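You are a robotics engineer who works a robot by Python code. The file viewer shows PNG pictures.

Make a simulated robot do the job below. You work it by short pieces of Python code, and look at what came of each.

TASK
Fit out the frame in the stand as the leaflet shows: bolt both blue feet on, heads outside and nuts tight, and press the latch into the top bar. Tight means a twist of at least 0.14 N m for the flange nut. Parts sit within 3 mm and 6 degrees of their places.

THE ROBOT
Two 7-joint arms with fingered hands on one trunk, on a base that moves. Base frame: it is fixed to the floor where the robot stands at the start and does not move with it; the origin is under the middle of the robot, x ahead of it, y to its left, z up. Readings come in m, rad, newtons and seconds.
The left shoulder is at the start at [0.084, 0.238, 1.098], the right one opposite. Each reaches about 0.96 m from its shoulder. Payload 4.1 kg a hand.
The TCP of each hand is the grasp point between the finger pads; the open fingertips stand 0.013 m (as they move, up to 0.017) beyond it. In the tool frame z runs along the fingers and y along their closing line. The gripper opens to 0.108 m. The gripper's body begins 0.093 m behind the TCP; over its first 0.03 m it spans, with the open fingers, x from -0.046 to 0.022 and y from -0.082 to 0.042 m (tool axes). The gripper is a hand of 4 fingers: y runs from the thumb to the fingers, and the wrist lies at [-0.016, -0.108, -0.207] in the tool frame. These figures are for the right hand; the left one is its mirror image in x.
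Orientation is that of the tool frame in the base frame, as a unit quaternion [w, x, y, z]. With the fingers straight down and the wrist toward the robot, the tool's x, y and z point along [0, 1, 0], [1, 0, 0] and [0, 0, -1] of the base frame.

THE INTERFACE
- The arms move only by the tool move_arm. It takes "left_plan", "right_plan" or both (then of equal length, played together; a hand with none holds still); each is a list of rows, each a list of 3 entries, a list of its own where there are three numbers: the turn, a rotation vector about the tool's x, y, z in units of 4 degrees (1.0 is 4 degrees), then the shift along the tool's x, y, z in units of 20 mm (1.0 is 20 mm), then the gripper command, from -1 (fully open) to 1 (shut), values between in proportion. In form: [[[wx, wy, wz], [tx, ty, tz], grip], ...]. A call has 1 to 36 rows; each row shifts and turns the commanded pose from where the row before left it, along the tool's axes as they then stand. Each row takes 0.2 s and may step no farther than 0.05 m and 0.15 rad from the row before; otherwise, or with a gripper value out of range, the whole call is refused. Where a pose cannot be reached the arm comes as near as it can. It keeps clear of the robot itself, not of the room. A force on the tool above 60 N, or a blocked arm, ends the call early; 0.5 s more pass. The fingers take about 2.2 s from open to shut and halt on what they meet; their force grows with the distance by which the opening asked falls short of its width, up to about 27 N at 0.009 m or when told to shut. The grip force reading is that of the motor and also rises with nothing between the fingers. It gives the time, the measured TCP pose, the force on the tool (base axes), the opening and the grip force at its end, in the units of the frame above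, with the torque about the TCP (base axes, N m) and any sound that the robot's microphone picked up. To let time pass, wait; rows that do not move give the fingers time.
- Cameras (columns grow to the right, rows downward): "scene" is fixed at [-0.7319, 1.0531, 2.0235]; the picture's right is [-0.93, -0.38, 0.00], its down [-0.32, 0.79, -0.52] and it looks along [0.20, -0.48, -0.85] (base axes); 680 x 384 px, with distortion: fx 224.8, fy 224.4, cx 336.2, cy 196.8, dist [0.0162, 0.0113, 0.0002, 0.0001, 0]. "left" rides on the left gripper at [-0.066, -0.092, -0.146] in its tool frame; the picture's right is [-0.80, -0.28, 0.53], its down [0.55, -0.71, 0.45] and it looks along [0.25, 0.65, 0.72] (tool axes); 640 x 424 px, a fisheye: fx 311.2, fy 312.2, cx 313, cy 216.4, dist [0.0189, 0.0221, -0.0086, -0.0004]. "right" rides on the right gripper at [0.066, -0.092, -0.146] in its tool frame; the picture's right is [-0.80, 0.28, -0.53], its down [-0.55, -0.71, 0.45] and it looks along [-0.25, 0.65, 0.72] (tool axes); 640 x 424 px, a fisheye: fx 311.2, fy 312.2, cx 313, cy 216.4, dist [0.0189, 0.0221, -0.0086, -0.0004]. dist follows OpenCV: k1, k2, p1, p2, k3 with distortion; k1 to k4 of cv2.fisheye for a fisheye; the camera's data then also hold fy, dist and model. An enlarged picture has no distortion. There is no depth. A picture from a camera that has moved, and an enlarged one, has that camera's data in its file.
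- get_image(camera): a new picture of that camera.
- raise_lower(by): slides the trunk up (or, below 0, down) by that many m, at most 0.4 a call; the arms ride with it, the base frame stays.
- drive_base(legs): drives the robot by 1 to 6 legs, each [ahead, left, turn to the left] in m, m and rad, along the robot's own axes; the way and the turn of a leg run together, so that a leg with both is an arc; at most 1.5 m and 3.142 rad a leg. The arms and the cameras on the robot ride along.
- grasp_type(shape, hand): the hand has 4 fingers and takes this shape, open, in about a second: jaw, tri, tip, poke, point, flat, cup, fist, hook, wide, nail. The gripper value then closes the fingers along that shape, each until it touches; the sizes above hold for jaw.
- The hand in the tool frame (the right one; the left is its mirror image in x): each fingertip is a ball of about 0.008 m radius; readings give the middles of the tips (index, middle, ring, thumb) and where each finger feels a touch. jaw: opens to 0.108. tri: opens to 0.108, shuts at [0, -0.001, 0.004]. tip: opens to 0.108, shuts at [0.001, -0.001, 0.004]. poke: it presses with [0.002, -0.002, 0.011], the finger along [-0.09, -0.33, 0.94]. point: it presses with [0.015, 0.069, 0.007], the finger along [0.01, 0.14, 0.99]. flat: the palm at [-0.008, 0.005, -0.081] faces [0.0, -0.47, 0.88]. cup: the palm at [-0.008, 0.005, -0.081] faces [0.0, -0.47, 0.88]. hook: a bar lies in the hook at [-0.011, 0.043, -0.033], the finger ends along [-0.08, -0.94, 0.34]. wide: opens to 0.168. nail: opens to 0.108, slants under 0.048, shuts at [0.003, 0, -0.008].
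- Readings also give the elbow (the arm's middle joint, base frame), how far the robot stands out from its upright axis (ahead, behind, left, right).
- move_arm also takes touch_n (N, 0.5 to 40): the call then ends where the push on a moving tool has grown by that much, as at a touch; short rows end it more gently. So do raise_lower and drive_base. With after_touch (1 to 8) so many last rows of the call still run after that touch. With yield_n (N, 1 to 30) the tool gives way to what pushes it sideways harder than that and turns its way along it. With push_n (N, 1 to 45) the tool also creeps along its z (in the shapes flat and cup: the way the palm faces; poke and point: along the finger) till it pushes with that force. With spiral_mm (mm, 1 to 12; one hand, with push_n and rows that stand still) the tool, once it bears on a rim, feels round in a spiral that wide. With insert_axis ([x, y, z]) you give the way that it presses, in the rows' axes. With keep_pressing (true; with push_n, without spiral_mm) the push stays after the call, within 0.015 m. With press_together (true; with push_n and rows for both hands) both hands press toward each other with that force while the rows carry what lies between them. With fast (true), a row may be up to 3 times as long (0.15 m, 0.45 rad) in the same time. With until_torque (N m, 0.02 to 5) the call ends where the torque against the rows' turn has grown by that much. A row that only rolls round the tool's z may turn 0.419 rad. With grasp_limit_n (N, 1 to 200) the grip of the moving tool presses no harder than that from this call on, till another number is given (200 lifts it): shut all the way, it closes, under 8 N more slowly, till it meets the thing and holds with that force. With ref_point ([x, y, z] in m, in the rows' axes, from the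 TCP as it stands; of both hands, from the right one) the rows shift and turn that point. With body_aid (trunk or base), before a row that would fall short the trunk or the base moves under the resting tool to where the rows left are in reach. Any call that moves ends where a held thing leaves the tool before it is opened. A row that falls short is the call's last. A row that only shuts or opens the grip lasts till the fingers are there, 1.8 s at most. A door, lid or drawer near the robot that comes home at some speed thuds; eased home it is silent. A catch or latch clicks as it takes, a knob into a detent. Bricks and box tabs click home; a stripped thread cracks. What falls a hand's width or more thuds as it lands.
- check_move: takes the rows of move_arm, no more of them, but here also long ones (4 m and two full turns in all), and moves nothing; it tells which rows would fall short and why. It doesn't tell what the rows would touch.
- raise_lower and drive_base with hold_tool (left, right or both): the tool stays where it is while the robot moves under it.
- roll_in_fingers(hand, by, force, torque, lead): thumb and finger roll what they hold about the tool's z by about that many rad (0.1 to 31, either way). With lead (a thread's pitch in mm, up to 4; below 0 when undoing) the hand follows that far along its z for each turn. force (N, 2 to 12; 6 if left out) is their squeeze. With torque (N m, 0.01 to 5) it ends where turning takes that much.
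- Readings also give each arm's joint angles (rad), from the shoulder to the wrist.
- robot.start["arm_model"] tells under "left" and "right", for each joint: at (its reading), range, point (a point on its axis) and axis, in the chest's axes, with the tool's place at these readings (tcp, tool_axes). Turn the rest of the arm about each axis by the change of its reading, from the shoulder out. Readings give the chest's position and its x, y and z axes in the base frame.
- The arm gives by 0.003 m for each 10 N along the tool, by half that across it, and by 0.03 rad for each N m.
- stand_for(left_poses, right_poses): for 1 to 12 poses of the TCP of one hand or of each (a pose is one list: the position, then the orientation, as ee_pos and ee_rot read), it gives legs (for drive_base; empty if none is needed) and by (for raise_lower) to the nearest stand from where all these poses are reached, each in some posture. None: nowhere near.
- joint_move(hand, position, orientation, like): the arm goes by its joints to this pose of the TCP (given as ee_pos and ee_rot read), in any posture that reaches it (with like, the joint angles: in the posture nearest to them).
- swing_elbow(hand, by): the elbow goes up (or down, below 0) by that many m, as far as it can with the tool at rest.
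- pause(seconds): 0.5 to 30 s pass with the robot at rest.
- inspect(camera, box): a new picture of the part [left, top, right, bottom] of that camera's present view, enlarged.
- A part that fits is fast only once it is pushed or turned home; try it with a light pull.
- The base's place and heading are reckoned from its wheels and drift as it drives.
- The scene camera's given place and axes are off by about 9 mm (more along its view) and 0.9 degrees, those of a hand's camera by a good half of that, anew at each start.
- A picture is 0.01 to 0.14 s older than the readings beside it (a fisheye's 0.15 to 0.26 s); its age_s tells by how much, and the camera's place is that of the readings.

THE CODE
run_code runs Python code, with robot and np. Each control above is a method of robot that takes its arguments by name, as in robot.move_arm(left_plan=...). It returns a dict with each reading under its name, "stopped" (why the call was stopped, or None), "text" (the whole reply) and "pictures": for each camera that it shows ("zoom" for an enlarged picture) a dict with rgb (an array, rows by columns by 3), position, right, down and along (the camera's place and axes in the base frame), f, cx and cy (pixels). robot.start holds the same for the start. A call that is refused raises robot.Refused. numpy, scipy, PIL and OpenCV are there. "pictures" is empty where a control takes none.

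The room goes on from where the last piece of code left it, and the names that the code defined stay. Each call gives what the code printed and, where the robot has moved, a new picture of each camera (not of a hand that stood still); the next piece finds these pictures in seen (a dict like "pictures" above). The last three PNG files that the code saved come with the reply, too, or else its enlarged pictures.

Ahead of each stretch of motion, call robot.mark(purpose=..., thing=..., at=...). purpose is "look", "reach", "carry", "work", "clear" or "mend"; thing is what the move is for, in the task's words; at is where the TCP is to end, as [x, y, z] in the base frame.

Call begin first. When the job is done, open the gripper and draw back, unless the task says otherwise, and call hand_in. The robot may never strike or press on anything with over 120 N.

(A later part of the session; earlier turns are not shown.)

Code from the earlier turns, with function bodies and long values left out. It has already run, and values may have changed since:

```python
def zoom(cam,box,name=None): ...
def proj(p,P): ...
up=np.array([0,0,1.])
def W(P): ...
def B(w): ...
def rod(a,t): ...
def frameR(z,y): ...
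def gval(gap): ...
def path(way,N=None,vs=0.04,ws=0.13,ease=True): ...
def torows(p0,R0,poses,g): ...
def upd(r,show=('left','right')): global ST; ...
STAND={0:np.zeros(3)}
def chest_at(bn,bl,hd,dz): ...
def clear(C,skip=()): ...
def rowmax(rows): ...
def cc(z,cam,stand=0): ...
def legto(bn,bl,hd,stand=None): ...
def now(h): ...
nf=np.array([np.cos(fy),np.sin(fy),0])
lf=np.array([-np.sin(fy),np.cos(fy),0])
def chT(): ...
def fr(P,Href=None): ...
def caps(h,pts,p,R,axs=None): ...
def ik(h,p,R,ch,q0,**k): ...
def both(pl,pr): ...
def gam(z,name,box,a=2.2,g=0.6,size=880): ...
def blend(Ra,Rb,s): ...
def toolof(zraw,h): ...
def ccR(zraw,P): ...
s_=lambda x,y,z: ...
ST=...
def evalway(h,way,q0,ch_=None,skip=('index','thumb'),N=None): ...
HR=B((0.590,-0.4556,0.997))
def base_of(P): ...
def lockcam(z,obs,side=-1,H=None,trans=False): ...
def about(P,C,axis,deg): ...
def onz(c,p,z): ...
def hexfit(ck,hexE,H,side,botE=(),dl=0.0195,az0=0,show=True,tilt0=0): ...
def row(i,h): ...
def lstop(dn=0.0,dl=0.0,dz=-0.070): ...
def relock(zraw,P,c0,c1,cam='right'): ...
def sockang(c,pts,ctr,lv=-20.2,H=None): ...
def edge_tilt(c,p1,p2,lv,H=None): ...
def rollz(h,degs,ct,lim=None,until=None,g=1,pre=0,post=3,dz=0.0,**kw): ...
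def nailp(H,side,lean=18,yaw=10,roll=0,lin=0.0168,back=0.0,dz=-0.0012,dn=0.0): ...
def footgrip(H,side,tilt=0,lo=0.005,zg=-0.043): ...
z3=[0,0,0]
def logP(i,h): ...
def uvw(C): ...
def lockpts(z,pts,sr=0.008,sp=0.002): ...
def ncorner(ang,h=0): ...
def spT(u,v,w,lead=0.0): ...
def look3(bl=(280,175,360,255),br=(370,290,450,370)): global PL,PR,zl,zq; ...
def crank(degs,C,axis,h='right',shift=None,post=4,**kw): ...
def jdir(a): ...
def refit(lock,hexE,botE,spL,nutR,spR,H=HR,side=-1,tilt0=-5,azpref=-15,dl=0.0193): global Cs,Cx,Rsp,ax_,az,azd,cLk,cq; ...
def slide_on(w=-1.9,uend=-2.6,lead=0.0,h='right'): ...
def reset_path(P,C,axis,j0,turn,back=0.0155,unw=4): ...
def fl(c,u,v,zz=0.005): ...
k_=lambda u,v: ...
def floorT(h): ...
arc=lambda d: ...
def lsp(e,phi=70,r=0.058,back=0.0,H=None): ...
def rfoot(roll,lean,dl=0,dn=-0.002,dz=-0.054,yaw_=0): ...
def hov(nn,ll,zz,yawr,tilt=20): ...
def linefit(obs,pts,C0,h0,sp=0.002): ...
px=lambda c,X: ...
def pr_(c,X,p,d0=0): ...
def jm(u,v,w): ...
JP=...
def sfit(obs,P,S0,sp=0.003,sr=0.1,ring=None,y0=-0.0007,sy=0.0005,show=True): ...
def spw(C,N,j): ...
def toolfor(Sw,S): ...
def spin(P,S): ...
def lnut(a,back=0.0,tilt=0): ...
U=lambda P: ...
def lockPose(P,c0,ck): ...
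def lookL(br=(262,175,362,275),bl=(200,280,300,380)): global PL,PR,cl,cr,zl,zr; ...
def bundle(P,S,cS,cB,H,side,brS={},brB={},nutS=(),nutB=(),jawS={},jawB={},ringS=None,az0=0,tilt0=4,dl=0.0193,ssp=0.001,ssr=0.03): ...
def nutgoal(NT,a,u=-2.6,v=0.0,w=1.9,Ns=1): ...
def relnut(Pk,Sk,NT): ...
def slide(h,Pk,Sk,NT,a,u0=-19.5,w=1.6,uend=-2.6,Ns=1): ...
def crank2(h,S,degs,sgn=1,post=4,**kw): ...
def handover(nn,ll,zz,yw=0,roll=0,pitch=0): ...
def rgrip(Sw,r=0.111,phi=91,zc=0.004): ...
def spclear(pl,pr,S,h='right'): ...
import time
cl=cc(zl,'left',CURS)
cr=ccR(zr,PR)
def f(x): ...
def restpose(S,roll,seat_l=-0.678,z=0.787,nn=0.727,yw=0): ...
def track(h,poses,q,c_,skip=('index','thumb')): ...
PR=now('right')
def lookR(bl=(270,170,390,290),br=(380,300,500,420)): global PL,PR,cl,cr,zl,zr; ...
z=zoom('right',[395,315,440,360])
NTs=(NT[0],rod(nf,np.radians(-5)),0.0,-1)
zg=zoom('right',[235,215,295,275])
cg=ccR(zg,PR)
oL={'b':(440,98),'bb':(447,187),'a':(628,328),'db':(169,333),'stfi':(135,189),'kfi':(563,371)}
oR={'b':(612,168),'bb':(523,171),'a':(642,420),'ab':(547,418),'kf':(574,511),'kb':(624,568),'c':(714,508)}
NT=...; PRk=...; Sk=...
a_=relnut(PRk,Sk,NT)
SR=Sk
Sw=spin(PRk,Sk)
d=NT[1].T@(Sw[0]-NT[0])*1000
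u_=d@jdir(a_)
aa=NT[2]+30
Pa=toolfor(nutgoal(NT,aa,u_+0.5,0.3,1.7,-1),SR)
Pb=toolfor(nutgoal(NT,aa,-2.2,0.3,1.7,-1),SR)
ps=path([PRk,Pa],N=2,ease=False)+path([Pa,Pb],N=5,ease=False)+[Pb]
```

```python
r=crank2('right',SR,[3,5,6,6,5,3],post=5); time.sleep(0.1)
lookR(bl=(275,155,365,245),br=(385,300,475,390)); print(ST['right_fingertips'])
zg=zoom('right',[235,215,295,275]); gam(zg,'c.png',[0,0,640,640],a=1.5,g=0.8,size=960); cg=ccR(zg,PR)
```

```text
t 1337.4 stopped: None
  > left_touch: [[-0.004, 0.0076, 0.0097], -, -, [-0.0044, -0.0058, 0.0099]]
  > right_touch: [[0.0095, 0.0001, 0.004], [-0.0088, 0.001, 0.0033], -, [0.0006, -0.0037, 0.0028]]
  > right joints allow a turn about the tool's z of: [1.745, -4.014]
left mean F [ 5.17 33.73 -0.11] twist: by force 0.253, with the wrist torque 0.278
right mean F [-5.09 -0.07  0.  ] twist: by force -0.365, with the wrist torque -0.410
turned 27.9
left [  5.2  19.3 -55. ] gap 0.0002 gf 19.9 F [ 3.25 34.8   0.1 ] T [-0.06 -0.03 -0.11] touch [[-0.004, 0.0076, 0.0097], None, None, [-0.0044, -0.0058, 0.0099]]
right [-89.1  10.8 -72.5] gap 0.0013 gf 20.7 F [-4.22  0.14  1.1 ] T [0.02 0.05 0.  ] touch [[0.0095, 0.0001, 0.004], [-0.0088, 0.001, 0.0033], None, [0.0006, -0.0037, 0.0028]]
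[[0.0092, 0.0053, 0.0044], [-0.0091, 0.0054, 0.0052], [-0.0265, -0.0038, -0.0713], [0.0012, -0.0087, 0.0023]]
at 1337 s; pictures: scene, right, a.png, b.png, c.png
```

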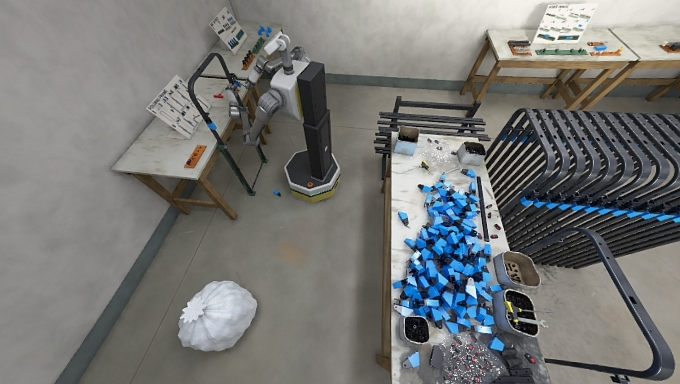

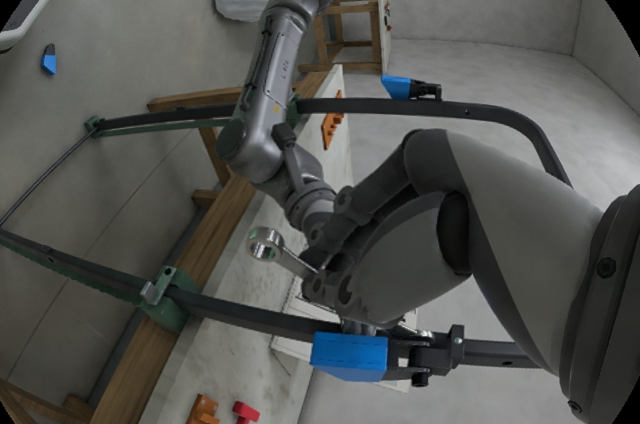

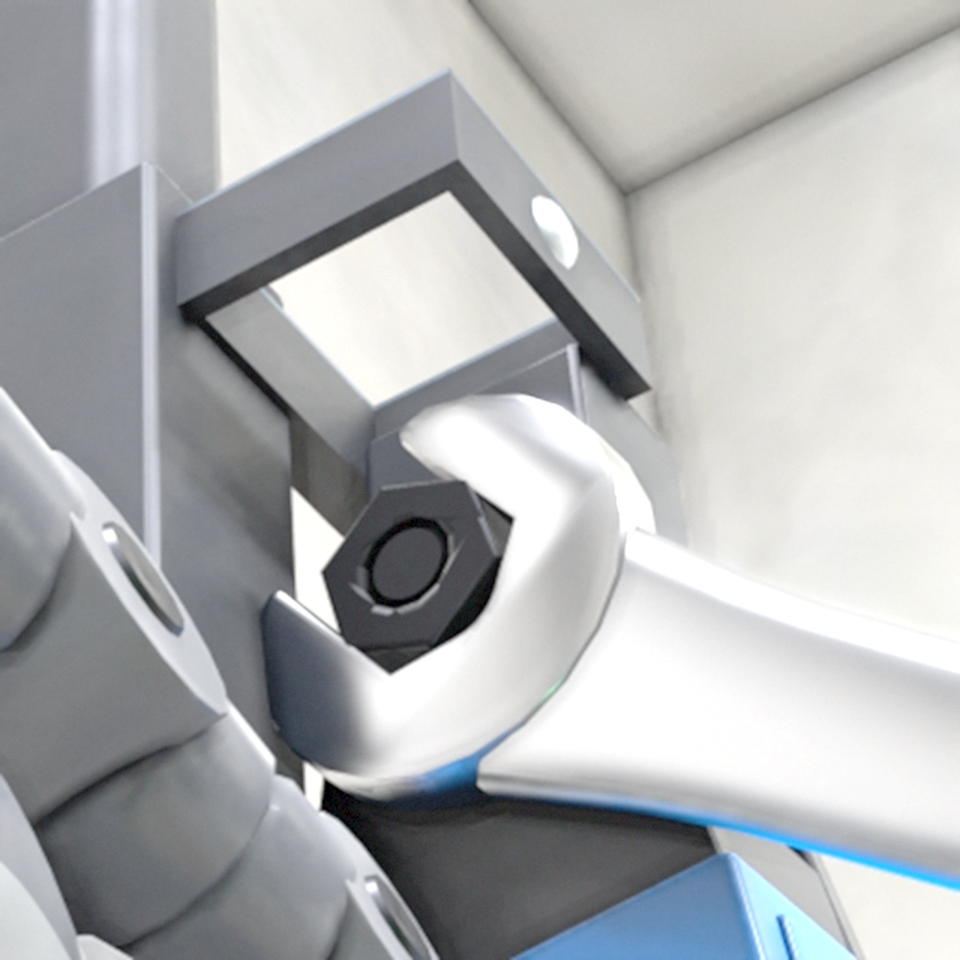

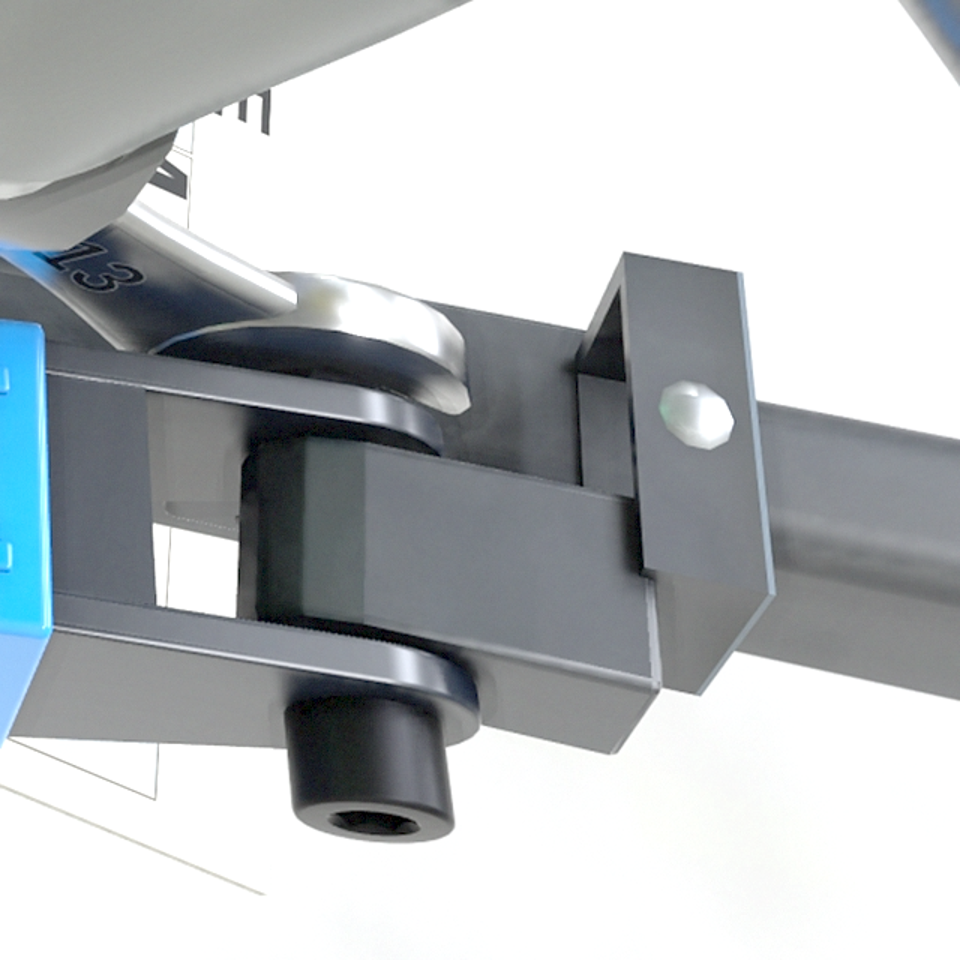

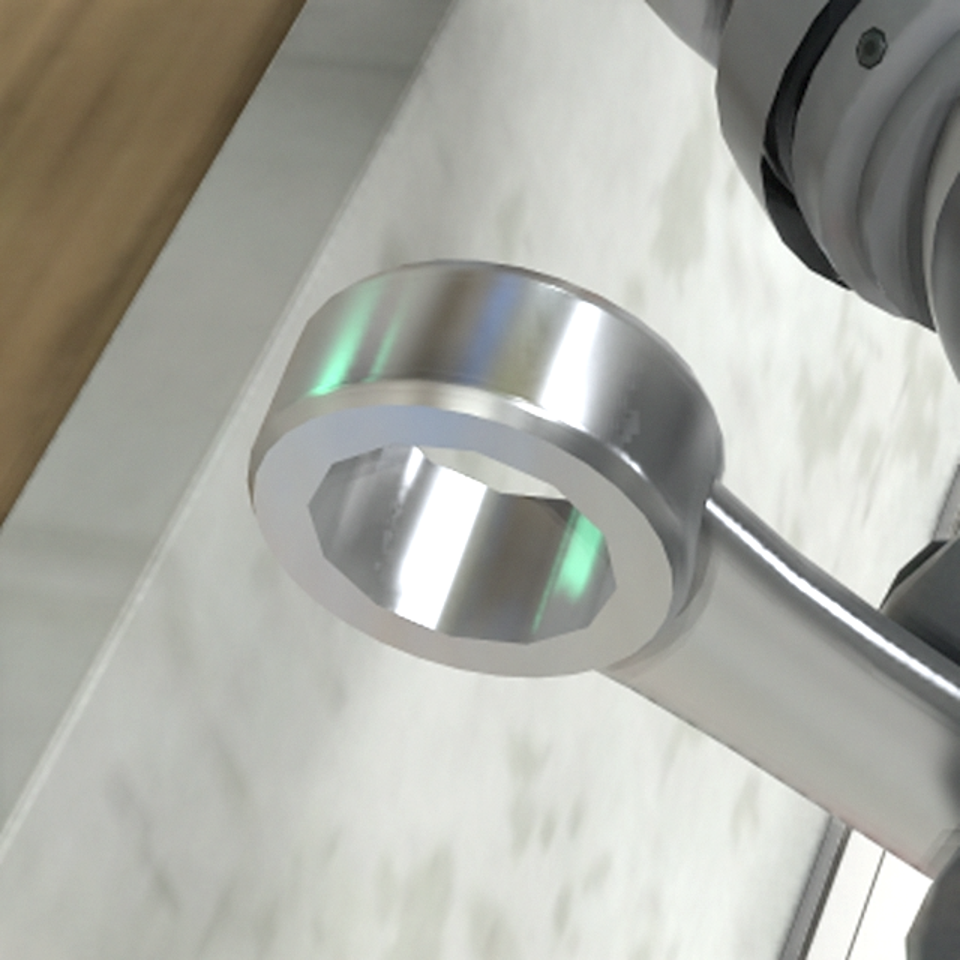

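```python
crk=lockcam(cl,{'b':(451,70),'bb':(457,159),'a':(639,301),'ab':(652,387),'db':(181,306),'stfi':(144,161),'kfi':(575,343)},-1,HR)
hexfit(crk,[(465,481),(382,488),(322,575),(346,648),(430,647),(500,556)],HR,-1,dl=0.0193,tilt0=-5)
P=now('right'); C=P[0]+P[1]@(SR[0]+SR[1]@jm(2.2,0,0)); A=P[1]@SR[1][:,2]; j0=P[1]@SR[1]@jm(1000,0,0)
P1=about(P,C,A,-5.5); j=rod(A,np.radians(-5.5))@j0
ps=[(P1[0]-0.0015*j,P1[1])]+[(P1[0]-d*j-e*nf,P1[1]) for d,e in ((0.006,0),(0.013,0),(0.020,0.003),(0.024,0.012),(0.025,0.02))]
robot.mark(purpose='clear',thing='right flange nut',at=base_of(ps[-1][0]))
r=upd(robot.move_arm(right_plan=torows(*P,ps,1.0)),('right',))
for bn,bl,hd in [(-0.005,-0.205,-17),(-0.005,-0.205,0),(0.04,-0.205,0),(0.04,-0.205,-8),(0.06,-0.205,-17)]:
    c_=chest_at(bn,bl,hd,0.02); print(bn,bl,hd)
    for roll in (62,50,42):
        track('right',[restpose(SR,roll,nn=0.722)],[1,0.8,-0.79,1.13,1.2,-1.42,0.38],c_,skip=('index','thumb','fist'))
```

```text
res [0.24 0.29 0.29 0.17 0.61 0.42 0.28] rot [ 0.02 -0.07 -0.05] shift [-1.   2.8  0.3]
hex end [ 0.8 19.1 -2.4] tilt about n -5.7, about up -0.9, corner at 21.9 res 2.4
t 1339.2 stopped: None
right W [ 0.4501 -0.4242  0.9137] F(W) [-0.6289  0.3667 -0.7   ] T(W) [0.0099 0.0388 0.02  ] gap 0.0013 gf 20.7 elbowW [ 0.1068 -0.8089  1.0294] q [0.766, 1.152, -0.899, 2.508, 0.97, -0.764, -0.546]
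  > left_touch: [[-0.0045, 0.0055, 0.0097], -, -, -]
  > right_touch: [[0.0097, 0.0004, 0.0043], [-0.0091, 0.0016, 0.0038], -, [0.0012, -0.004, 0.0028]]
  > right joints allow a turn about the tool's z of: [2.618, -2.793]
-0.005 -0.205 -17
   right margin 0.65 err 0.0 [ 1.25  0.33 -0.98  0.8   0.98 -1.36  0.37] (np.float64(0.008), 'fore', 'headR')
   right margin 0.35 err 0.029 [ 1.46  0.19 -1.47  0.39  1.57 -1.33  0.18] (np.float64(0.006), 'fore', 'footR')
   right margin 0.25 err 0.063 [ 1.46  0.14 -1.45  0.29  1.58 -1.47  0.11] (np.float64(-0.001), 'fore', 'footR')
-0.005 -0.205 0
   right margin 0.55 err 0.0 [ 0.97  0.83 -0.86  1.33  1.   -1.46  0.59] (np.float64(0.01), 'wrist', 'footR')
   right margin 0.41 err 0.0 [ 1.09  0.7  -0.88  1.    1.09 -1.59  0.41] (np.float64(0.031), 'fore', 'footR')
   right margin 0.37 err 0.0 [ 1.2   0.55 -0.9   0.62  1.11 -1.64  0.22] (np.float64(0.018), 'elbow', 'headR')
0.04 -0.205 0
   right margin 0.52 err 0.0 [ 0.89  0.93 -0.85  1.56  1.01 -1.49  0.7 ] (np.float64(0.008), 'wrist', 'footR')
   right margin 0.38 err 0.0 [ 0.99  0.84 -0.88  1.31  1.14 -1.63  0.56] (np.float64(0.043), 'fore', 'footR')
   right margin 0.29 err 0.0 [ 1.06  0.75 -0.9   1.1   1.18 -1.72  0.45] (np.float64(0.047), 'palm', 'table')
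0.04 -0.205 -8
   right margin 0.52 err 0.0 [ 1.02  0.73 -0.93  1.4   0.99 -1.48  0.63] (np.float64(0.009), 'wrist', 'footR')
   right margin 0.4 err 0.0 [ 1.12  0.61 -0.95  1.11  1.1  -1.61  0.48] (np.float64(0.036), 'fore', 'footR')
   right margin 0.33 err 0.0 [ 1.2   0.49 -0.94  0.81  1.12 -1.68  0.32] (np.float64(0.035), 'fore', 'headR')
0.06 -0.205 -17
   right margin 0.54 err 0.0 [ 1.12  0.54 -1.    1.3   0.98 -1.47  0.59] (np.float64(0.01), 'wrist', 'footR')
   right margin 0.42 err 0.0 [ 1.22  0.4  -1.    0.97  1.09 -1.58  0.42] (np.float64(0.032), 'fore', 'footR')
   right margin 0.41 err 0.0 [ 1.34  0.22 -1.03  0.51  1.15 -1.6   0.19] (np.float64(0.014), 'elbow', 'headR')
at 1339 s; pictures: scene, right
```

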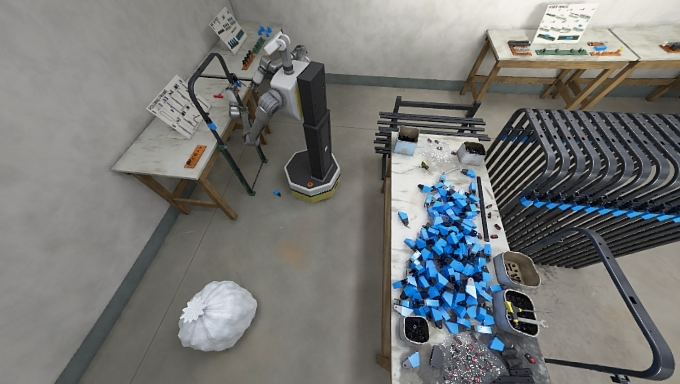

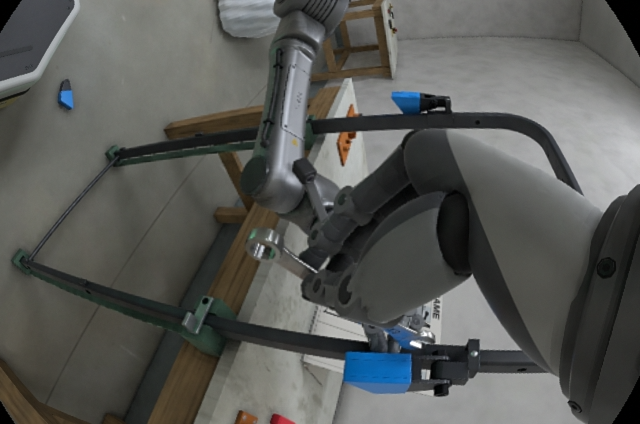

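```python
zs1=zoom('right',[425,372,457,404]); gam(zs1,'c.png',[0,0,640,640],a=3,g=0.6,size=960)
robot.mark(purpose='clear',thing='right foot',at=base_of(HR+0.06*lf-0.054*up))
r=upd(robot.move_arm(left_plan=[[z3,s_(0,0,-8),gval(0.012)],[z3,s_(0,0,-12),gval(0.012)],[z3,s_(0,0,-14),gval(0.012)]]),('left',))
NS=(0.04,-0.25,-3)
c_new=chest_at(*NS,0.02); ch=chT()
def ride(P,c0,c1): M_=c1[1]@c0[1].T; return c1[0]+M_@(P[0]-c0[0]),M_@P[1]
Trest=restpose(SR,50,seat_l=-0.680,nn=0.724); track('right',[Trest],[1,0.8,-0.79,1.13,1.2,-1.42,0.38],c_new,skip=('index','thumb','fist'))
Tup=(Trest[0]+0.075*up-0.03*lf-0.02*nf,Trest[1]); Tq=ride(Tup,c_new,ch); print(W(Tq[0]))
PRn=now('right'); PLn=now('left')
pr=evalway('right',[PRn,(B([0.45,-0.53,0.90]),blend(PRn[1],Tq[1],0.3)),Tq],ST['right_joint angles'],N=17)
Lq=(B([0.47,-0.24,0.96]),blend(PLn[1],ride((up,frameR(-up,nf)),c_new,ch)[1],0.5))
pl=evalway('left',[PLn,(PLn[0]+0.05*lf-0.02*nf,blend(PLn[1],Lq[1],0.2)),Lq],ST['left_joint angles'],N=17)
print(both(pl,pr),spclear(pr,pl,SR,'left'))
for P in pr[:10]: print(fr(spin(P,SR)[0],HR),end='')
rl=torows(*PLn,pl,gval(0.03)); rr=torows(*PRn,pr,1.0); print(rowmax(rl),rowmax(rr)); print(robot.check_move(left_plan=rl,right_plan=rr)['text'][:200])
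q=np.array([1,0.8,-0.79,1.13,1.2,-1.42,0.38])
for f_ in (0,0.25,0.5,0.75,1):
    c_=chest_at(-0.005+f_*0.045,-0.205-f_*0.045,-17+f_*14,0.02); P=ride(Tup,c_new,c_); q,e,pts=ik('right',*P,c_,q,it=30); print(f_,W(P[0]).round(3),clear(caps('right',pts,*P)))
```

```text
t 1340.3 stopped: None
left W [ 0.5804 -0.3962  0.9417] F(W) [ 0.0247  0.0969 -0.7   ] T(W) [-0.0194  0.0049  0.03  ] gap 0.0129 gf 0.0 elbowW [0.3335 0.0474 0.8086] q [0.482, 0.34, -0.724, 1.482, 0.194, 0.749, 0.791]
  > right_touch: [[0.0106, -0.0006, 0.0043], [-0.009, 0.0008, 0.0022], -, [0.0009, -0.0041, 0.0026]]
  > left joints allow a turn about the tool's z of: [6.283, -1.571]
   right margin 0.37 err 0.0 [ 1.07  0.71 -0.94  1.27  1.12 -1.64  0.61] (np.float64(0.048), 'wrist', 'legR')
[ 0.5574 -0.7058  0.8653]
right 17 err 0.019 margin 0.03 [ 0.76  1.16 -0.89  2.48  0.95 -0.79 -0.48] clear (np.float64(0.075), 'palm', 'footR') 7 qend [ 1.15  0.87 -0.97  1.42  1.28 -1.69  0.65] elbow [ 0.25 -0.75  1.07]
left 17 err 0.132 margin 0.03 [ 0.09  0.71 -0.57  2.48  0.01 -0.58  1.04] clear (np.float64(0.043), 'fist', 'legR') 0 qend [ 0.13  0.91 -0.64  2.48 -0.09 -0.78  1.27] elbow [0.28 0.26 0.87]
(np.float64(0.121), 'thumb', 'fist', 0) [0.057 0.092 0.134 0.167 0.194 0.21  0.222 0.237 0.255 0.275 0.295 0.317 0.34  0.365 0.392 0.416 0.434]
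[-35.8  -6.3 -28.1][-35.4 -33.3 -36.6][-37.  -62.7 -45.7][-40.4 -91.9 -54.8][ -43.6 -120.6  -63.9][ -43.5 -148.   -73. ][ -41.3 -174.1  -81.9][ -39.7 -199.2  -90.5][ -39.5 -223.1  -98.5][ -40.5 -245.9 -106. ](np.float64(0.06023665500688291), np.float64(0.016499869862672076)) (np.float64(0.13522612713573606), np.float64(0.018650634931077416))
every row is in reach
left fingertips at the last pose, as now bent (base frame): [[0.504, -0.107, 0.965], [0.473, -0.062, 0.986], [0.475, -0.042, 0.983], [0.484, -0.101, 0.948]]
right fingertips at t
0 [ 0.56  -0.706  0.867] (np.float64(0.121), 'index', 'table')
0.25 [ 0.601 -0.682  0.867] (np.float64(0.104), 'cam', 'headR')
0.5 [ 0.639 -0.656  0.867] (np.float64(0.089), 'cam', 'footR')
0.75 [ 0.675 -0.628  0.867] (np.float64(0.075), 'wrist', 'legR')
1 [ 0.709 -0.599  0.867] (np.float64(0.058), 'wrist', 'legR')
at 1341 s; pictures: scene, right, left, c.png
```

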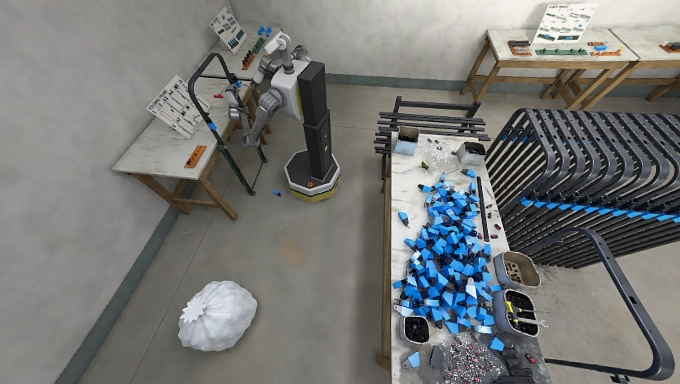

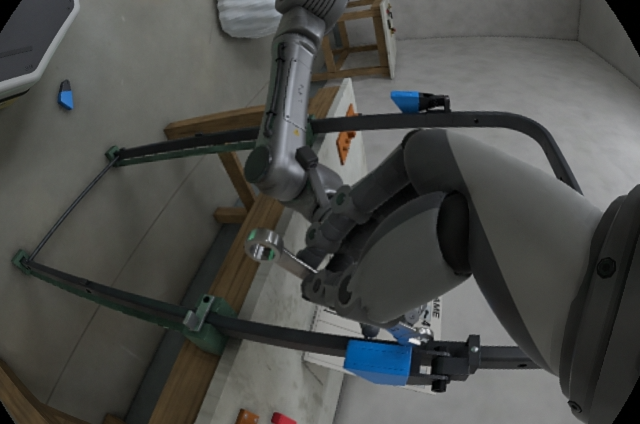

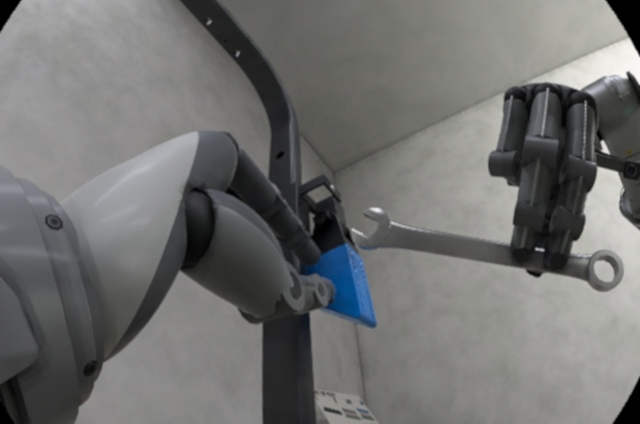

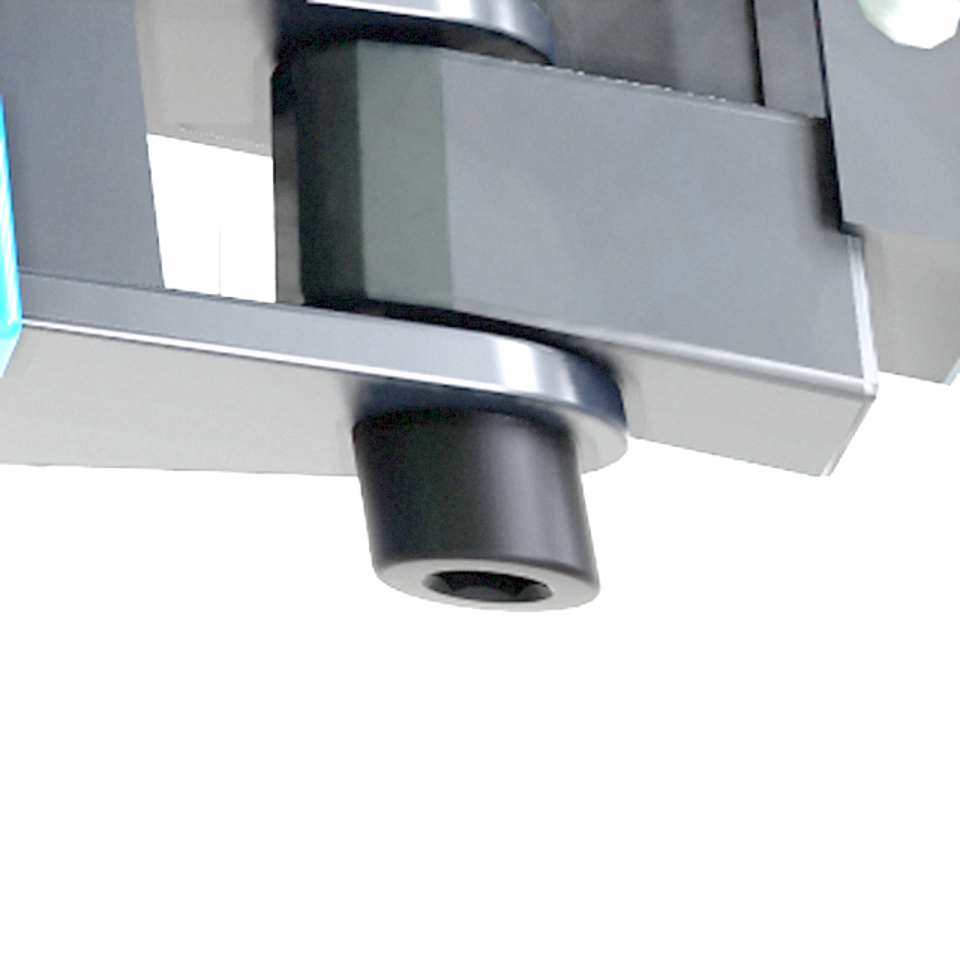

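```python
PRn=now('right'); PLn=now('left')
pr=evalway('right',[PRn,(PRn[0]-0.06*lf-0.004*nf-0.012*up,rod(up,np.radians(-22))@PRn[1]),Tq],ST['right_joint angles'],N=18)
Lq=(B([0.52,-0.26,0.96]),blend(PLn[1],ride((up,frameR(-up,nf)),c_new,ch)[1],0.2))
pl=evalway('left',[PLn,(PLn[0]+0.05*lf-0.02*nf,blend(PLn[1],Lq[1],0.2)),Lq],ST['left_joint angles'],N=10); pl+= [pl[-1]]*8
js=np.array([fr(spin(P,SR)[0],HR) for P in pr]); print(js[:5].tolist(),both(pl,pr))
rl=torows(*PLn,pl,gval(0.03)); rr=torows(*PRn,pr,1.0); print(rowmax(rl),rowmax(rr)); t=robot.check_move(left_plan=rl,right_plan=rr)['text']; print(t[:100])
if t.startswith('every row') and js[:4,0].max()<-35:
    robot.mark(purpose='carry',thing='spanner',at=base_of(Trest[0]))
    r=upd(robot.move_arm(left_plan=rl,right_plan=rr))
    if r['stopped'] is None:
        leg=legto(*NS); print(leg); r=upd(robot.drive_base(legs=[leg])); STAND[12]=STAND[11].copy(); CURS=12; time.sleep(0.3)
        zr=zoom('right',[190,130,484,424]); PR=toolof(zr,'right')[0]; gam(zr,'a.png',[0,0,640,640],a=1.2,g=0.8,size=960); print(W(PR[0]))
```

```text
right 18 err 0.041 margin 0.03 [ 0.73  1.15 -0.89  2.48  0.9  -0.78 -0.48] clear (np.float64(0.069), 'palm', 'footR') 7 qend [ 1.11  0.84 -0.89  1.42  1.22 -1.74  0.63] elbow [ 0.25 -0.75  1.05]
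left 10 err 0.000 margin 0.31 [ 0.07  0.69 -0.52  2.21  0.17  0.16  0.9 ] clear (np.float64(0.042), 'wrist', 'table') 0 qend [ 0.07  0.69 -0.52  2.21  0.17  0.16  0.9 ] elbow [0.25 0.21 0.82]
[[-37.2, -8.2, -25.9], [-39.6, -38.0, -29.4], [-42.5, -69.3, -33.3], [-41.2, -97.6, -40.0], [-36.3, -123.2, -49.3]] (np.float64(0.122), 'thumb', 'fist', 0)
(np.float64(0.049155746690709955), np.float64(0.01975607919405498)) (np.float64(0.13015719281203308), np.float64(0.019859985982980045))
every row is in reach
left fingertips at the last pose, as now bent (base frame): [[0.553, -0.111, 0
t 1345.7 stopped: None
left W [ 0.5036 -0.2391  0.9586] F(W) [-0.6308 -0.0456  0.2   ] T(W) [ 0.0146  0.0169 -0.01  ] gap 0.0283 gf 0.1 elbowW [0.2171 0.2211 0.8116] q [0.059, 0.688, -0.517, 2.203, 0.11, 0.168, 0.946]
right W [ 0.5566 -0.6804  0.8664] F(W) [ 0.7524  0.1178 -0.1   ] T(W) [0.0315 0.0023 0.    ] gap 0.0016 gf 20.8 elbowW [ 0.2483 -0.7451  1.128 ] q [1.319, 0.96, -1.285, 1.461, 1.463, -1.506, 0.702]
  > right_touch: [[0.01, -0.0003, 0.0029], [-0.0094, 0.0004, 0.0029], -, [0.0024, -0.004, 0.0027]]
  > left joints allow a turn about the tool's z of: [6.283, -1.047]
  > right joints allow a turn about the tool's z of: [1.745, -1.222]
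[0.055877466303930035, -0.04084947651820409, 0.2406891300401136]
t 1347.6 stopped: None
left W [ 0.5459 -0.1603  0.9595] F(W) [ 0.2907 -0.0741  0.8   ] T(W) [0.0219 0.0048 0.02  ] gap 0.0283 gf 0.2 elbowW [0.1579 0.2182 0.8138] q [0.058, 0.688, -0.517, 2.204, 0.108, 0.168, 0.946]
right W [ 0.7011 -0.5766  0.8664] F(W) [ 0.6099  0.7733 -0.2   ] T(W) [0.0437 0.0095 0.    ] gap 0.0011 gf 20.9 elbowW [ 0.4164 -0.714   1.125 ] q [1.319, 0.96, -1.285, 1.461, 1.463, -1.506, 0.703]
  > right_touch: [[0.0085, 0.0001, 0.0036], [-0.0087, 0.0006, 0.0028], -, [0.0021, -0.0037, 0.0018]]
[ 0.706  -0.6042  0.8653]
at 1348 s; pictures: scene, right, left, a.png
```

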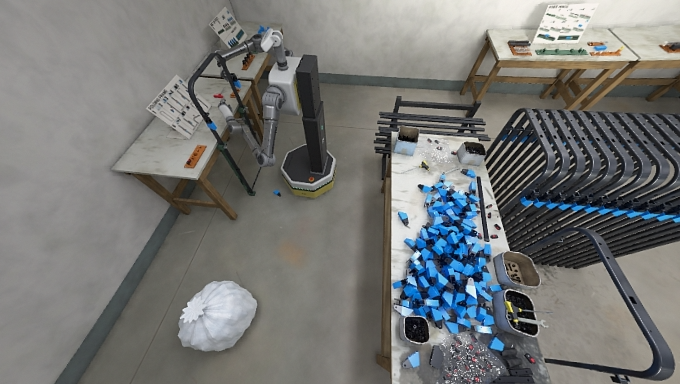

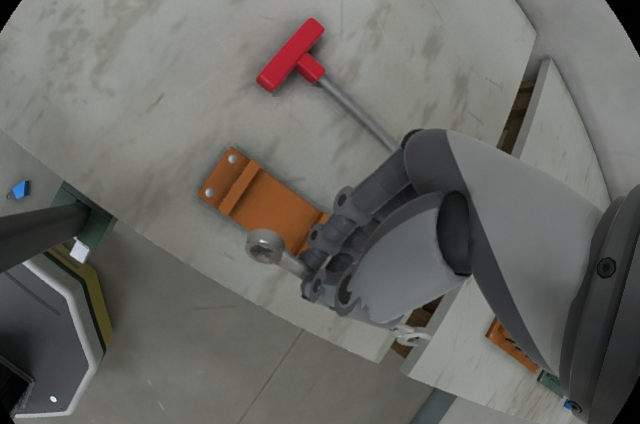

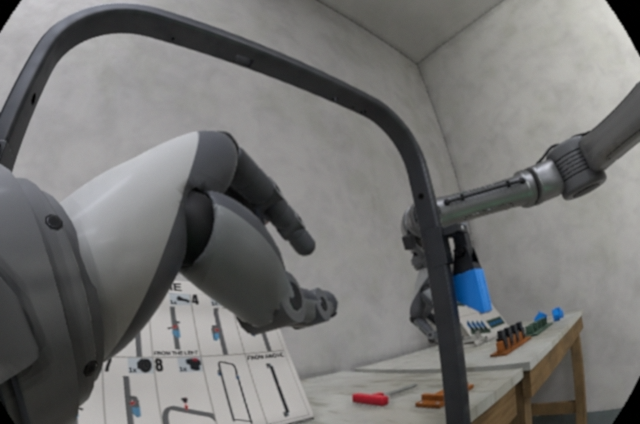

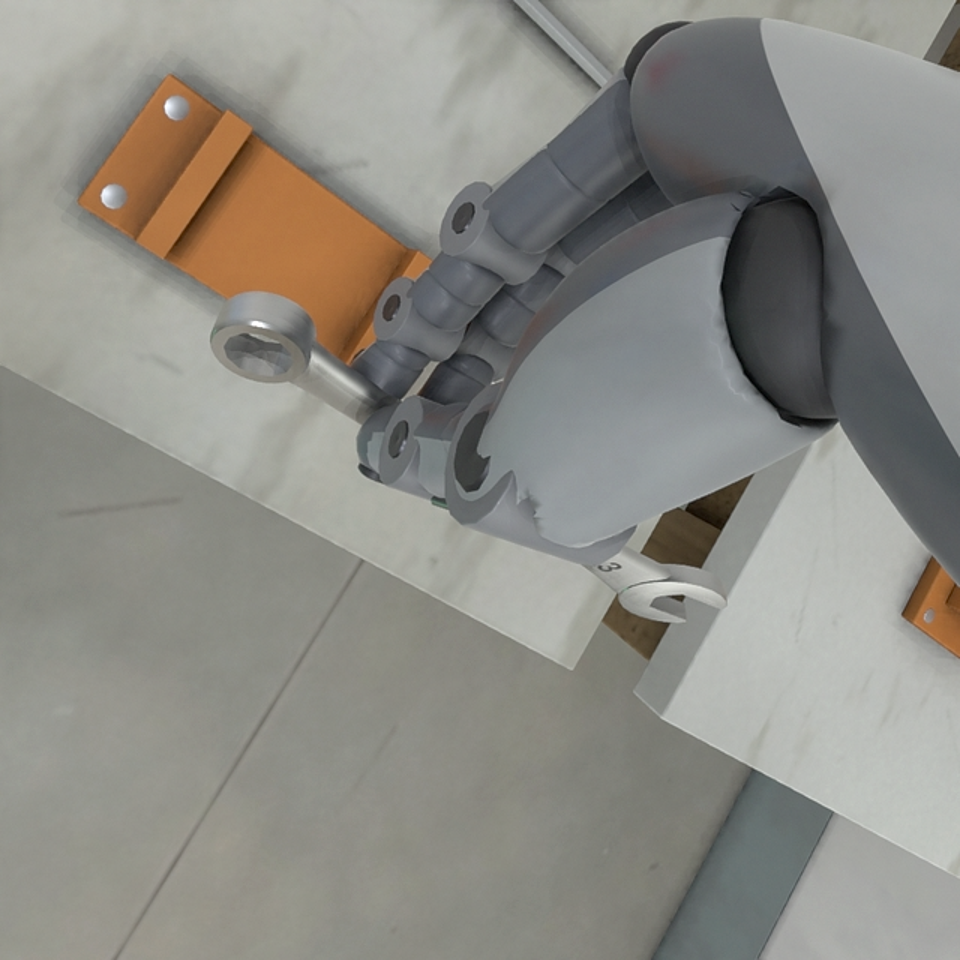

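```python
cr=ccR(zr,PR)
for nm,p,z in [('rib1',(228,110),0.78),('rib1',(252,127),0.78),('rib1',(162,258),0.78),('rib1',(137,241),0.78),('rib2',(418,250),0.78),('rib2',(433,260),0.78),('board',(171,74),0.769),('board',(78,201),0.769),('edge',(0,367),0.761),('corner',(572,669),0.761),('key',(525,0),0.768),('key',(608,82),0.768)]:
    print(nm,W(onz(cr,p,z)).round(4))
zj=zoom('right',[388,305,448,365]); gam(zj,'a.png',[0,0,640,640],a=1.5,g=0.9,size=960)
zg=zoom('right',[235,215,295,275]); gam(zg,'b.png',[0,0,640,640],a=1.5,g=0.8,size=960)
```

```text
rib1 [ 0.7511 -0.541   0.78  ]
rib1 [ 0.7512 -0.5499  0.78  ]
rib1 [ 0.7023 -0.5496  0.78  ]
rib1 [ 0.7026 -0.5407  0.78  ]
rib2 [ 0.7506 -0.6196  0.78  ]
rib2 [ 0.7508 -0.6264  0.78  ]
board [ 0.7515 -0.5218  0.769 ]
board [ 0.7031 -0.5208  0.769 ]
edge [ 0.6471 -0.5302  0.761 ]
corner [ 0.6455 -0.793   0.761 ]
key [ 0.8509 -0.6073  0.768 ]
key [ 0.8497 -0.6543  0.768 ]
at 1348 s; pictures: a.png, b.png
```

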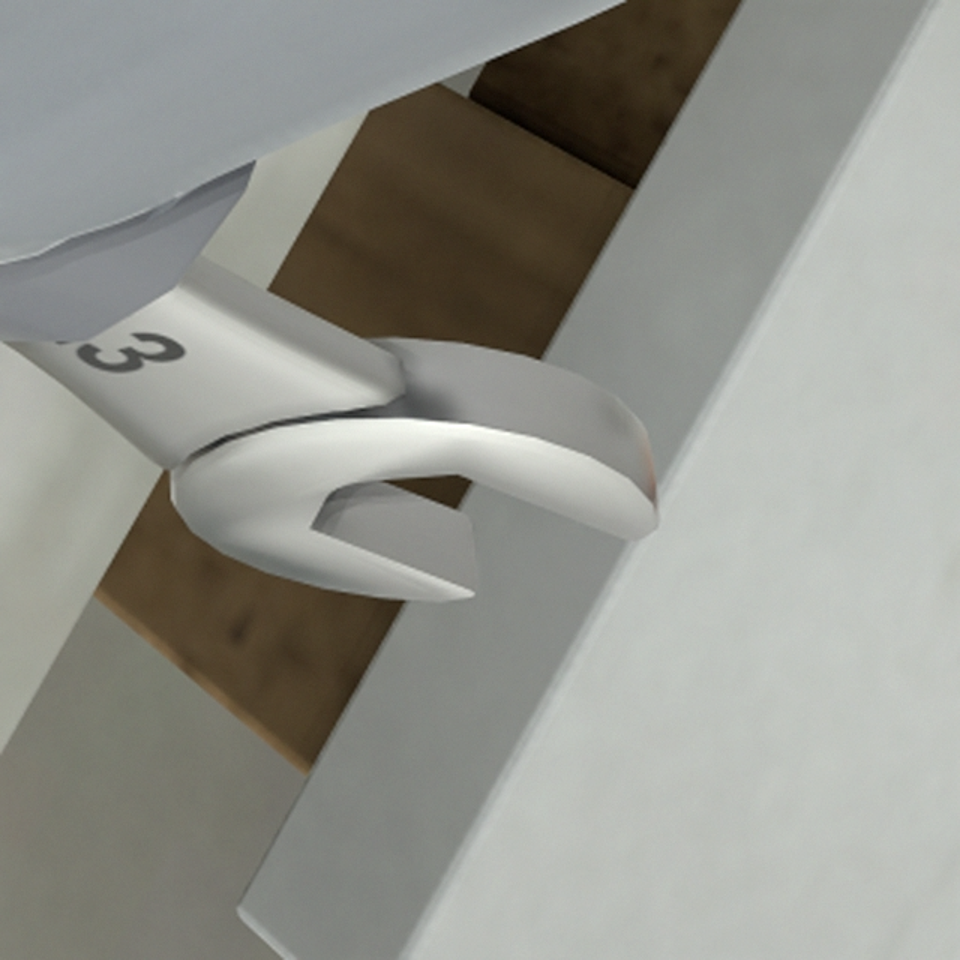

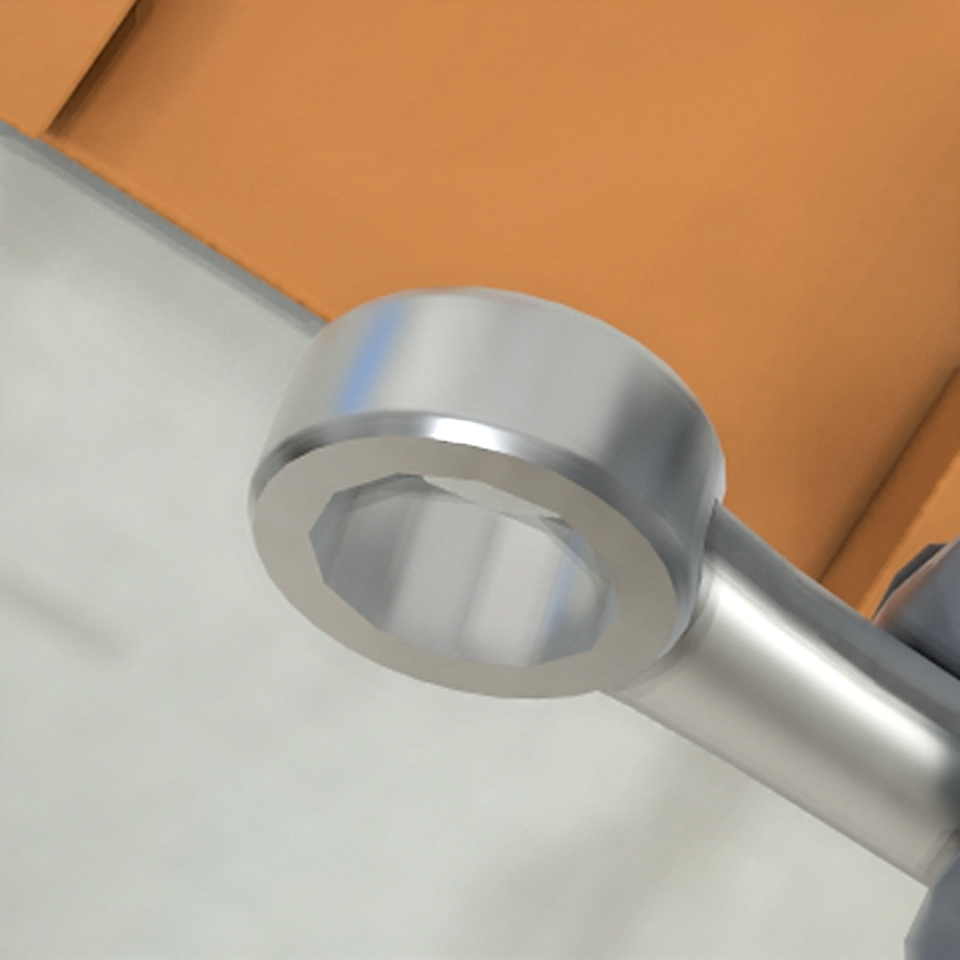

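```python
cj=ccR(zj,PR); cg=ccR(zg,PR)
ringp=[(310,535),(335,492),(393,474),(473,482),(548,514),(601,560),(619,610),(596,648),(534,666),(455,660),(379,630),(325,583)]
SR=sfit([(cj,(476,597),JP['mt']),(cj,(312,527),JP['mh']),(cj,(460,475),JP['ph']),(cj,(643,539),JP['pt'])],PR,SR,ring=(cg,ringp),sp=0.008)
Trest=restpose(SR,48,seat_l=-0.681,nn=0.723,z=0.7865); ch=chT(); PRn=now('right'); print(W(Trest[0]))
Ta=(Trest[0]+0.010*up,Trest[1])
pr=evalway('right',[PRn,(Ta[0]+0.025*up,Ta[1]),Ta],ST['right_joint angles'],N=7,skip=('index','thumb','fist'))
t=robot.check_move(right_plan=torows(*PRn,pr+[Trest],1.0))['text']; print(t[:150])
if t.startswith('every row'):
    robot.mark(purpose='carry',thing='spanner',at=base_of(Trest[0]))
    r=upd(robot.move_arm(right_plan=torows(*PRn,pr,1.0)),('right',)); time.sleep(0.3)
    zr=zoom('right',[230,190,450,410]); PR=toolof(zr,'right')[0]; gam(zr,'a.png',[0,0,640,640],a=1.2,g=0.8,size=960); print(W(PR[0]))
    c=robot.get_image(camera='left')['pictures']['left']; u,v=proj(cc(c,'left',CURS),[B([0.725,-0.6,0.79])])[0]; print(u,v)
    zl=zoom('left',[u-40,min(v-40,344),u+40,min(v+40,424)]); gam(zl,'b.png',[0,0,640,640],a=1.2,g=0.8,size=960)
```

```text
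res [0.63 0.19 0.32 0.35] [-0.6  0.3  0.7  0.3 -0.6 -0.5  0.3  0.6 -0.3  0.1  0.3 -0.1 -0.9] dL -0.1 
seat [-108.     6.8   20.4] h [-0.989  0.074  0.132] N [-0.085 -0.993 -0.079] pinch on spanner [-109.6    2.6   -0.4]
[ 0.7285 -0.571   0.7904]
right 7 err 0.000 margin 0.48 [ 1.3   0.81 -1.29  1.3   1.41 -1.53  0.68] clear (np.float64(0.05), 'wrist', 'legR') 3 qend [ 1.26  0.76 -1.28  1.24  1.37 -1.51  0.67] elbow [ 0.45 -0.68  1.08]
every row is in reach
right fingertips at the last pose, as now bent (base frame): [[0.835, -0.341, 0.784], [0.841, -0.356, 0.786], [0.878, -0.353, 0.
t 1349.5 stopped: None
right W [ 0.724  -0.5425  0.8009] F(W) [ 0.2888 -0.4864 -0.6   ] T(W) [ 0.0266 -0.0171  0.    ] gap 0.0012 gf 20.8 elbowW [ 0.4451 -0.6618  1.0912] q [1.286, 0.775, -1.333, 1.264, 1.4, -1.482, 0.688]
  > right_touch: [[0.0105, -0.0013, 0.0026], [-0.0086, 0.0009, 0.0044], -, [0.0018, -0.0042, 0.0034]]
  > right joints allow a turn about the tool's z of: [1.396, -0.873]
[ 0.728  -0.5705  0.8003]
450.9995254369674 380.1909926726679
at 1350 s; pictures: scene, right, a.png, b.png
```

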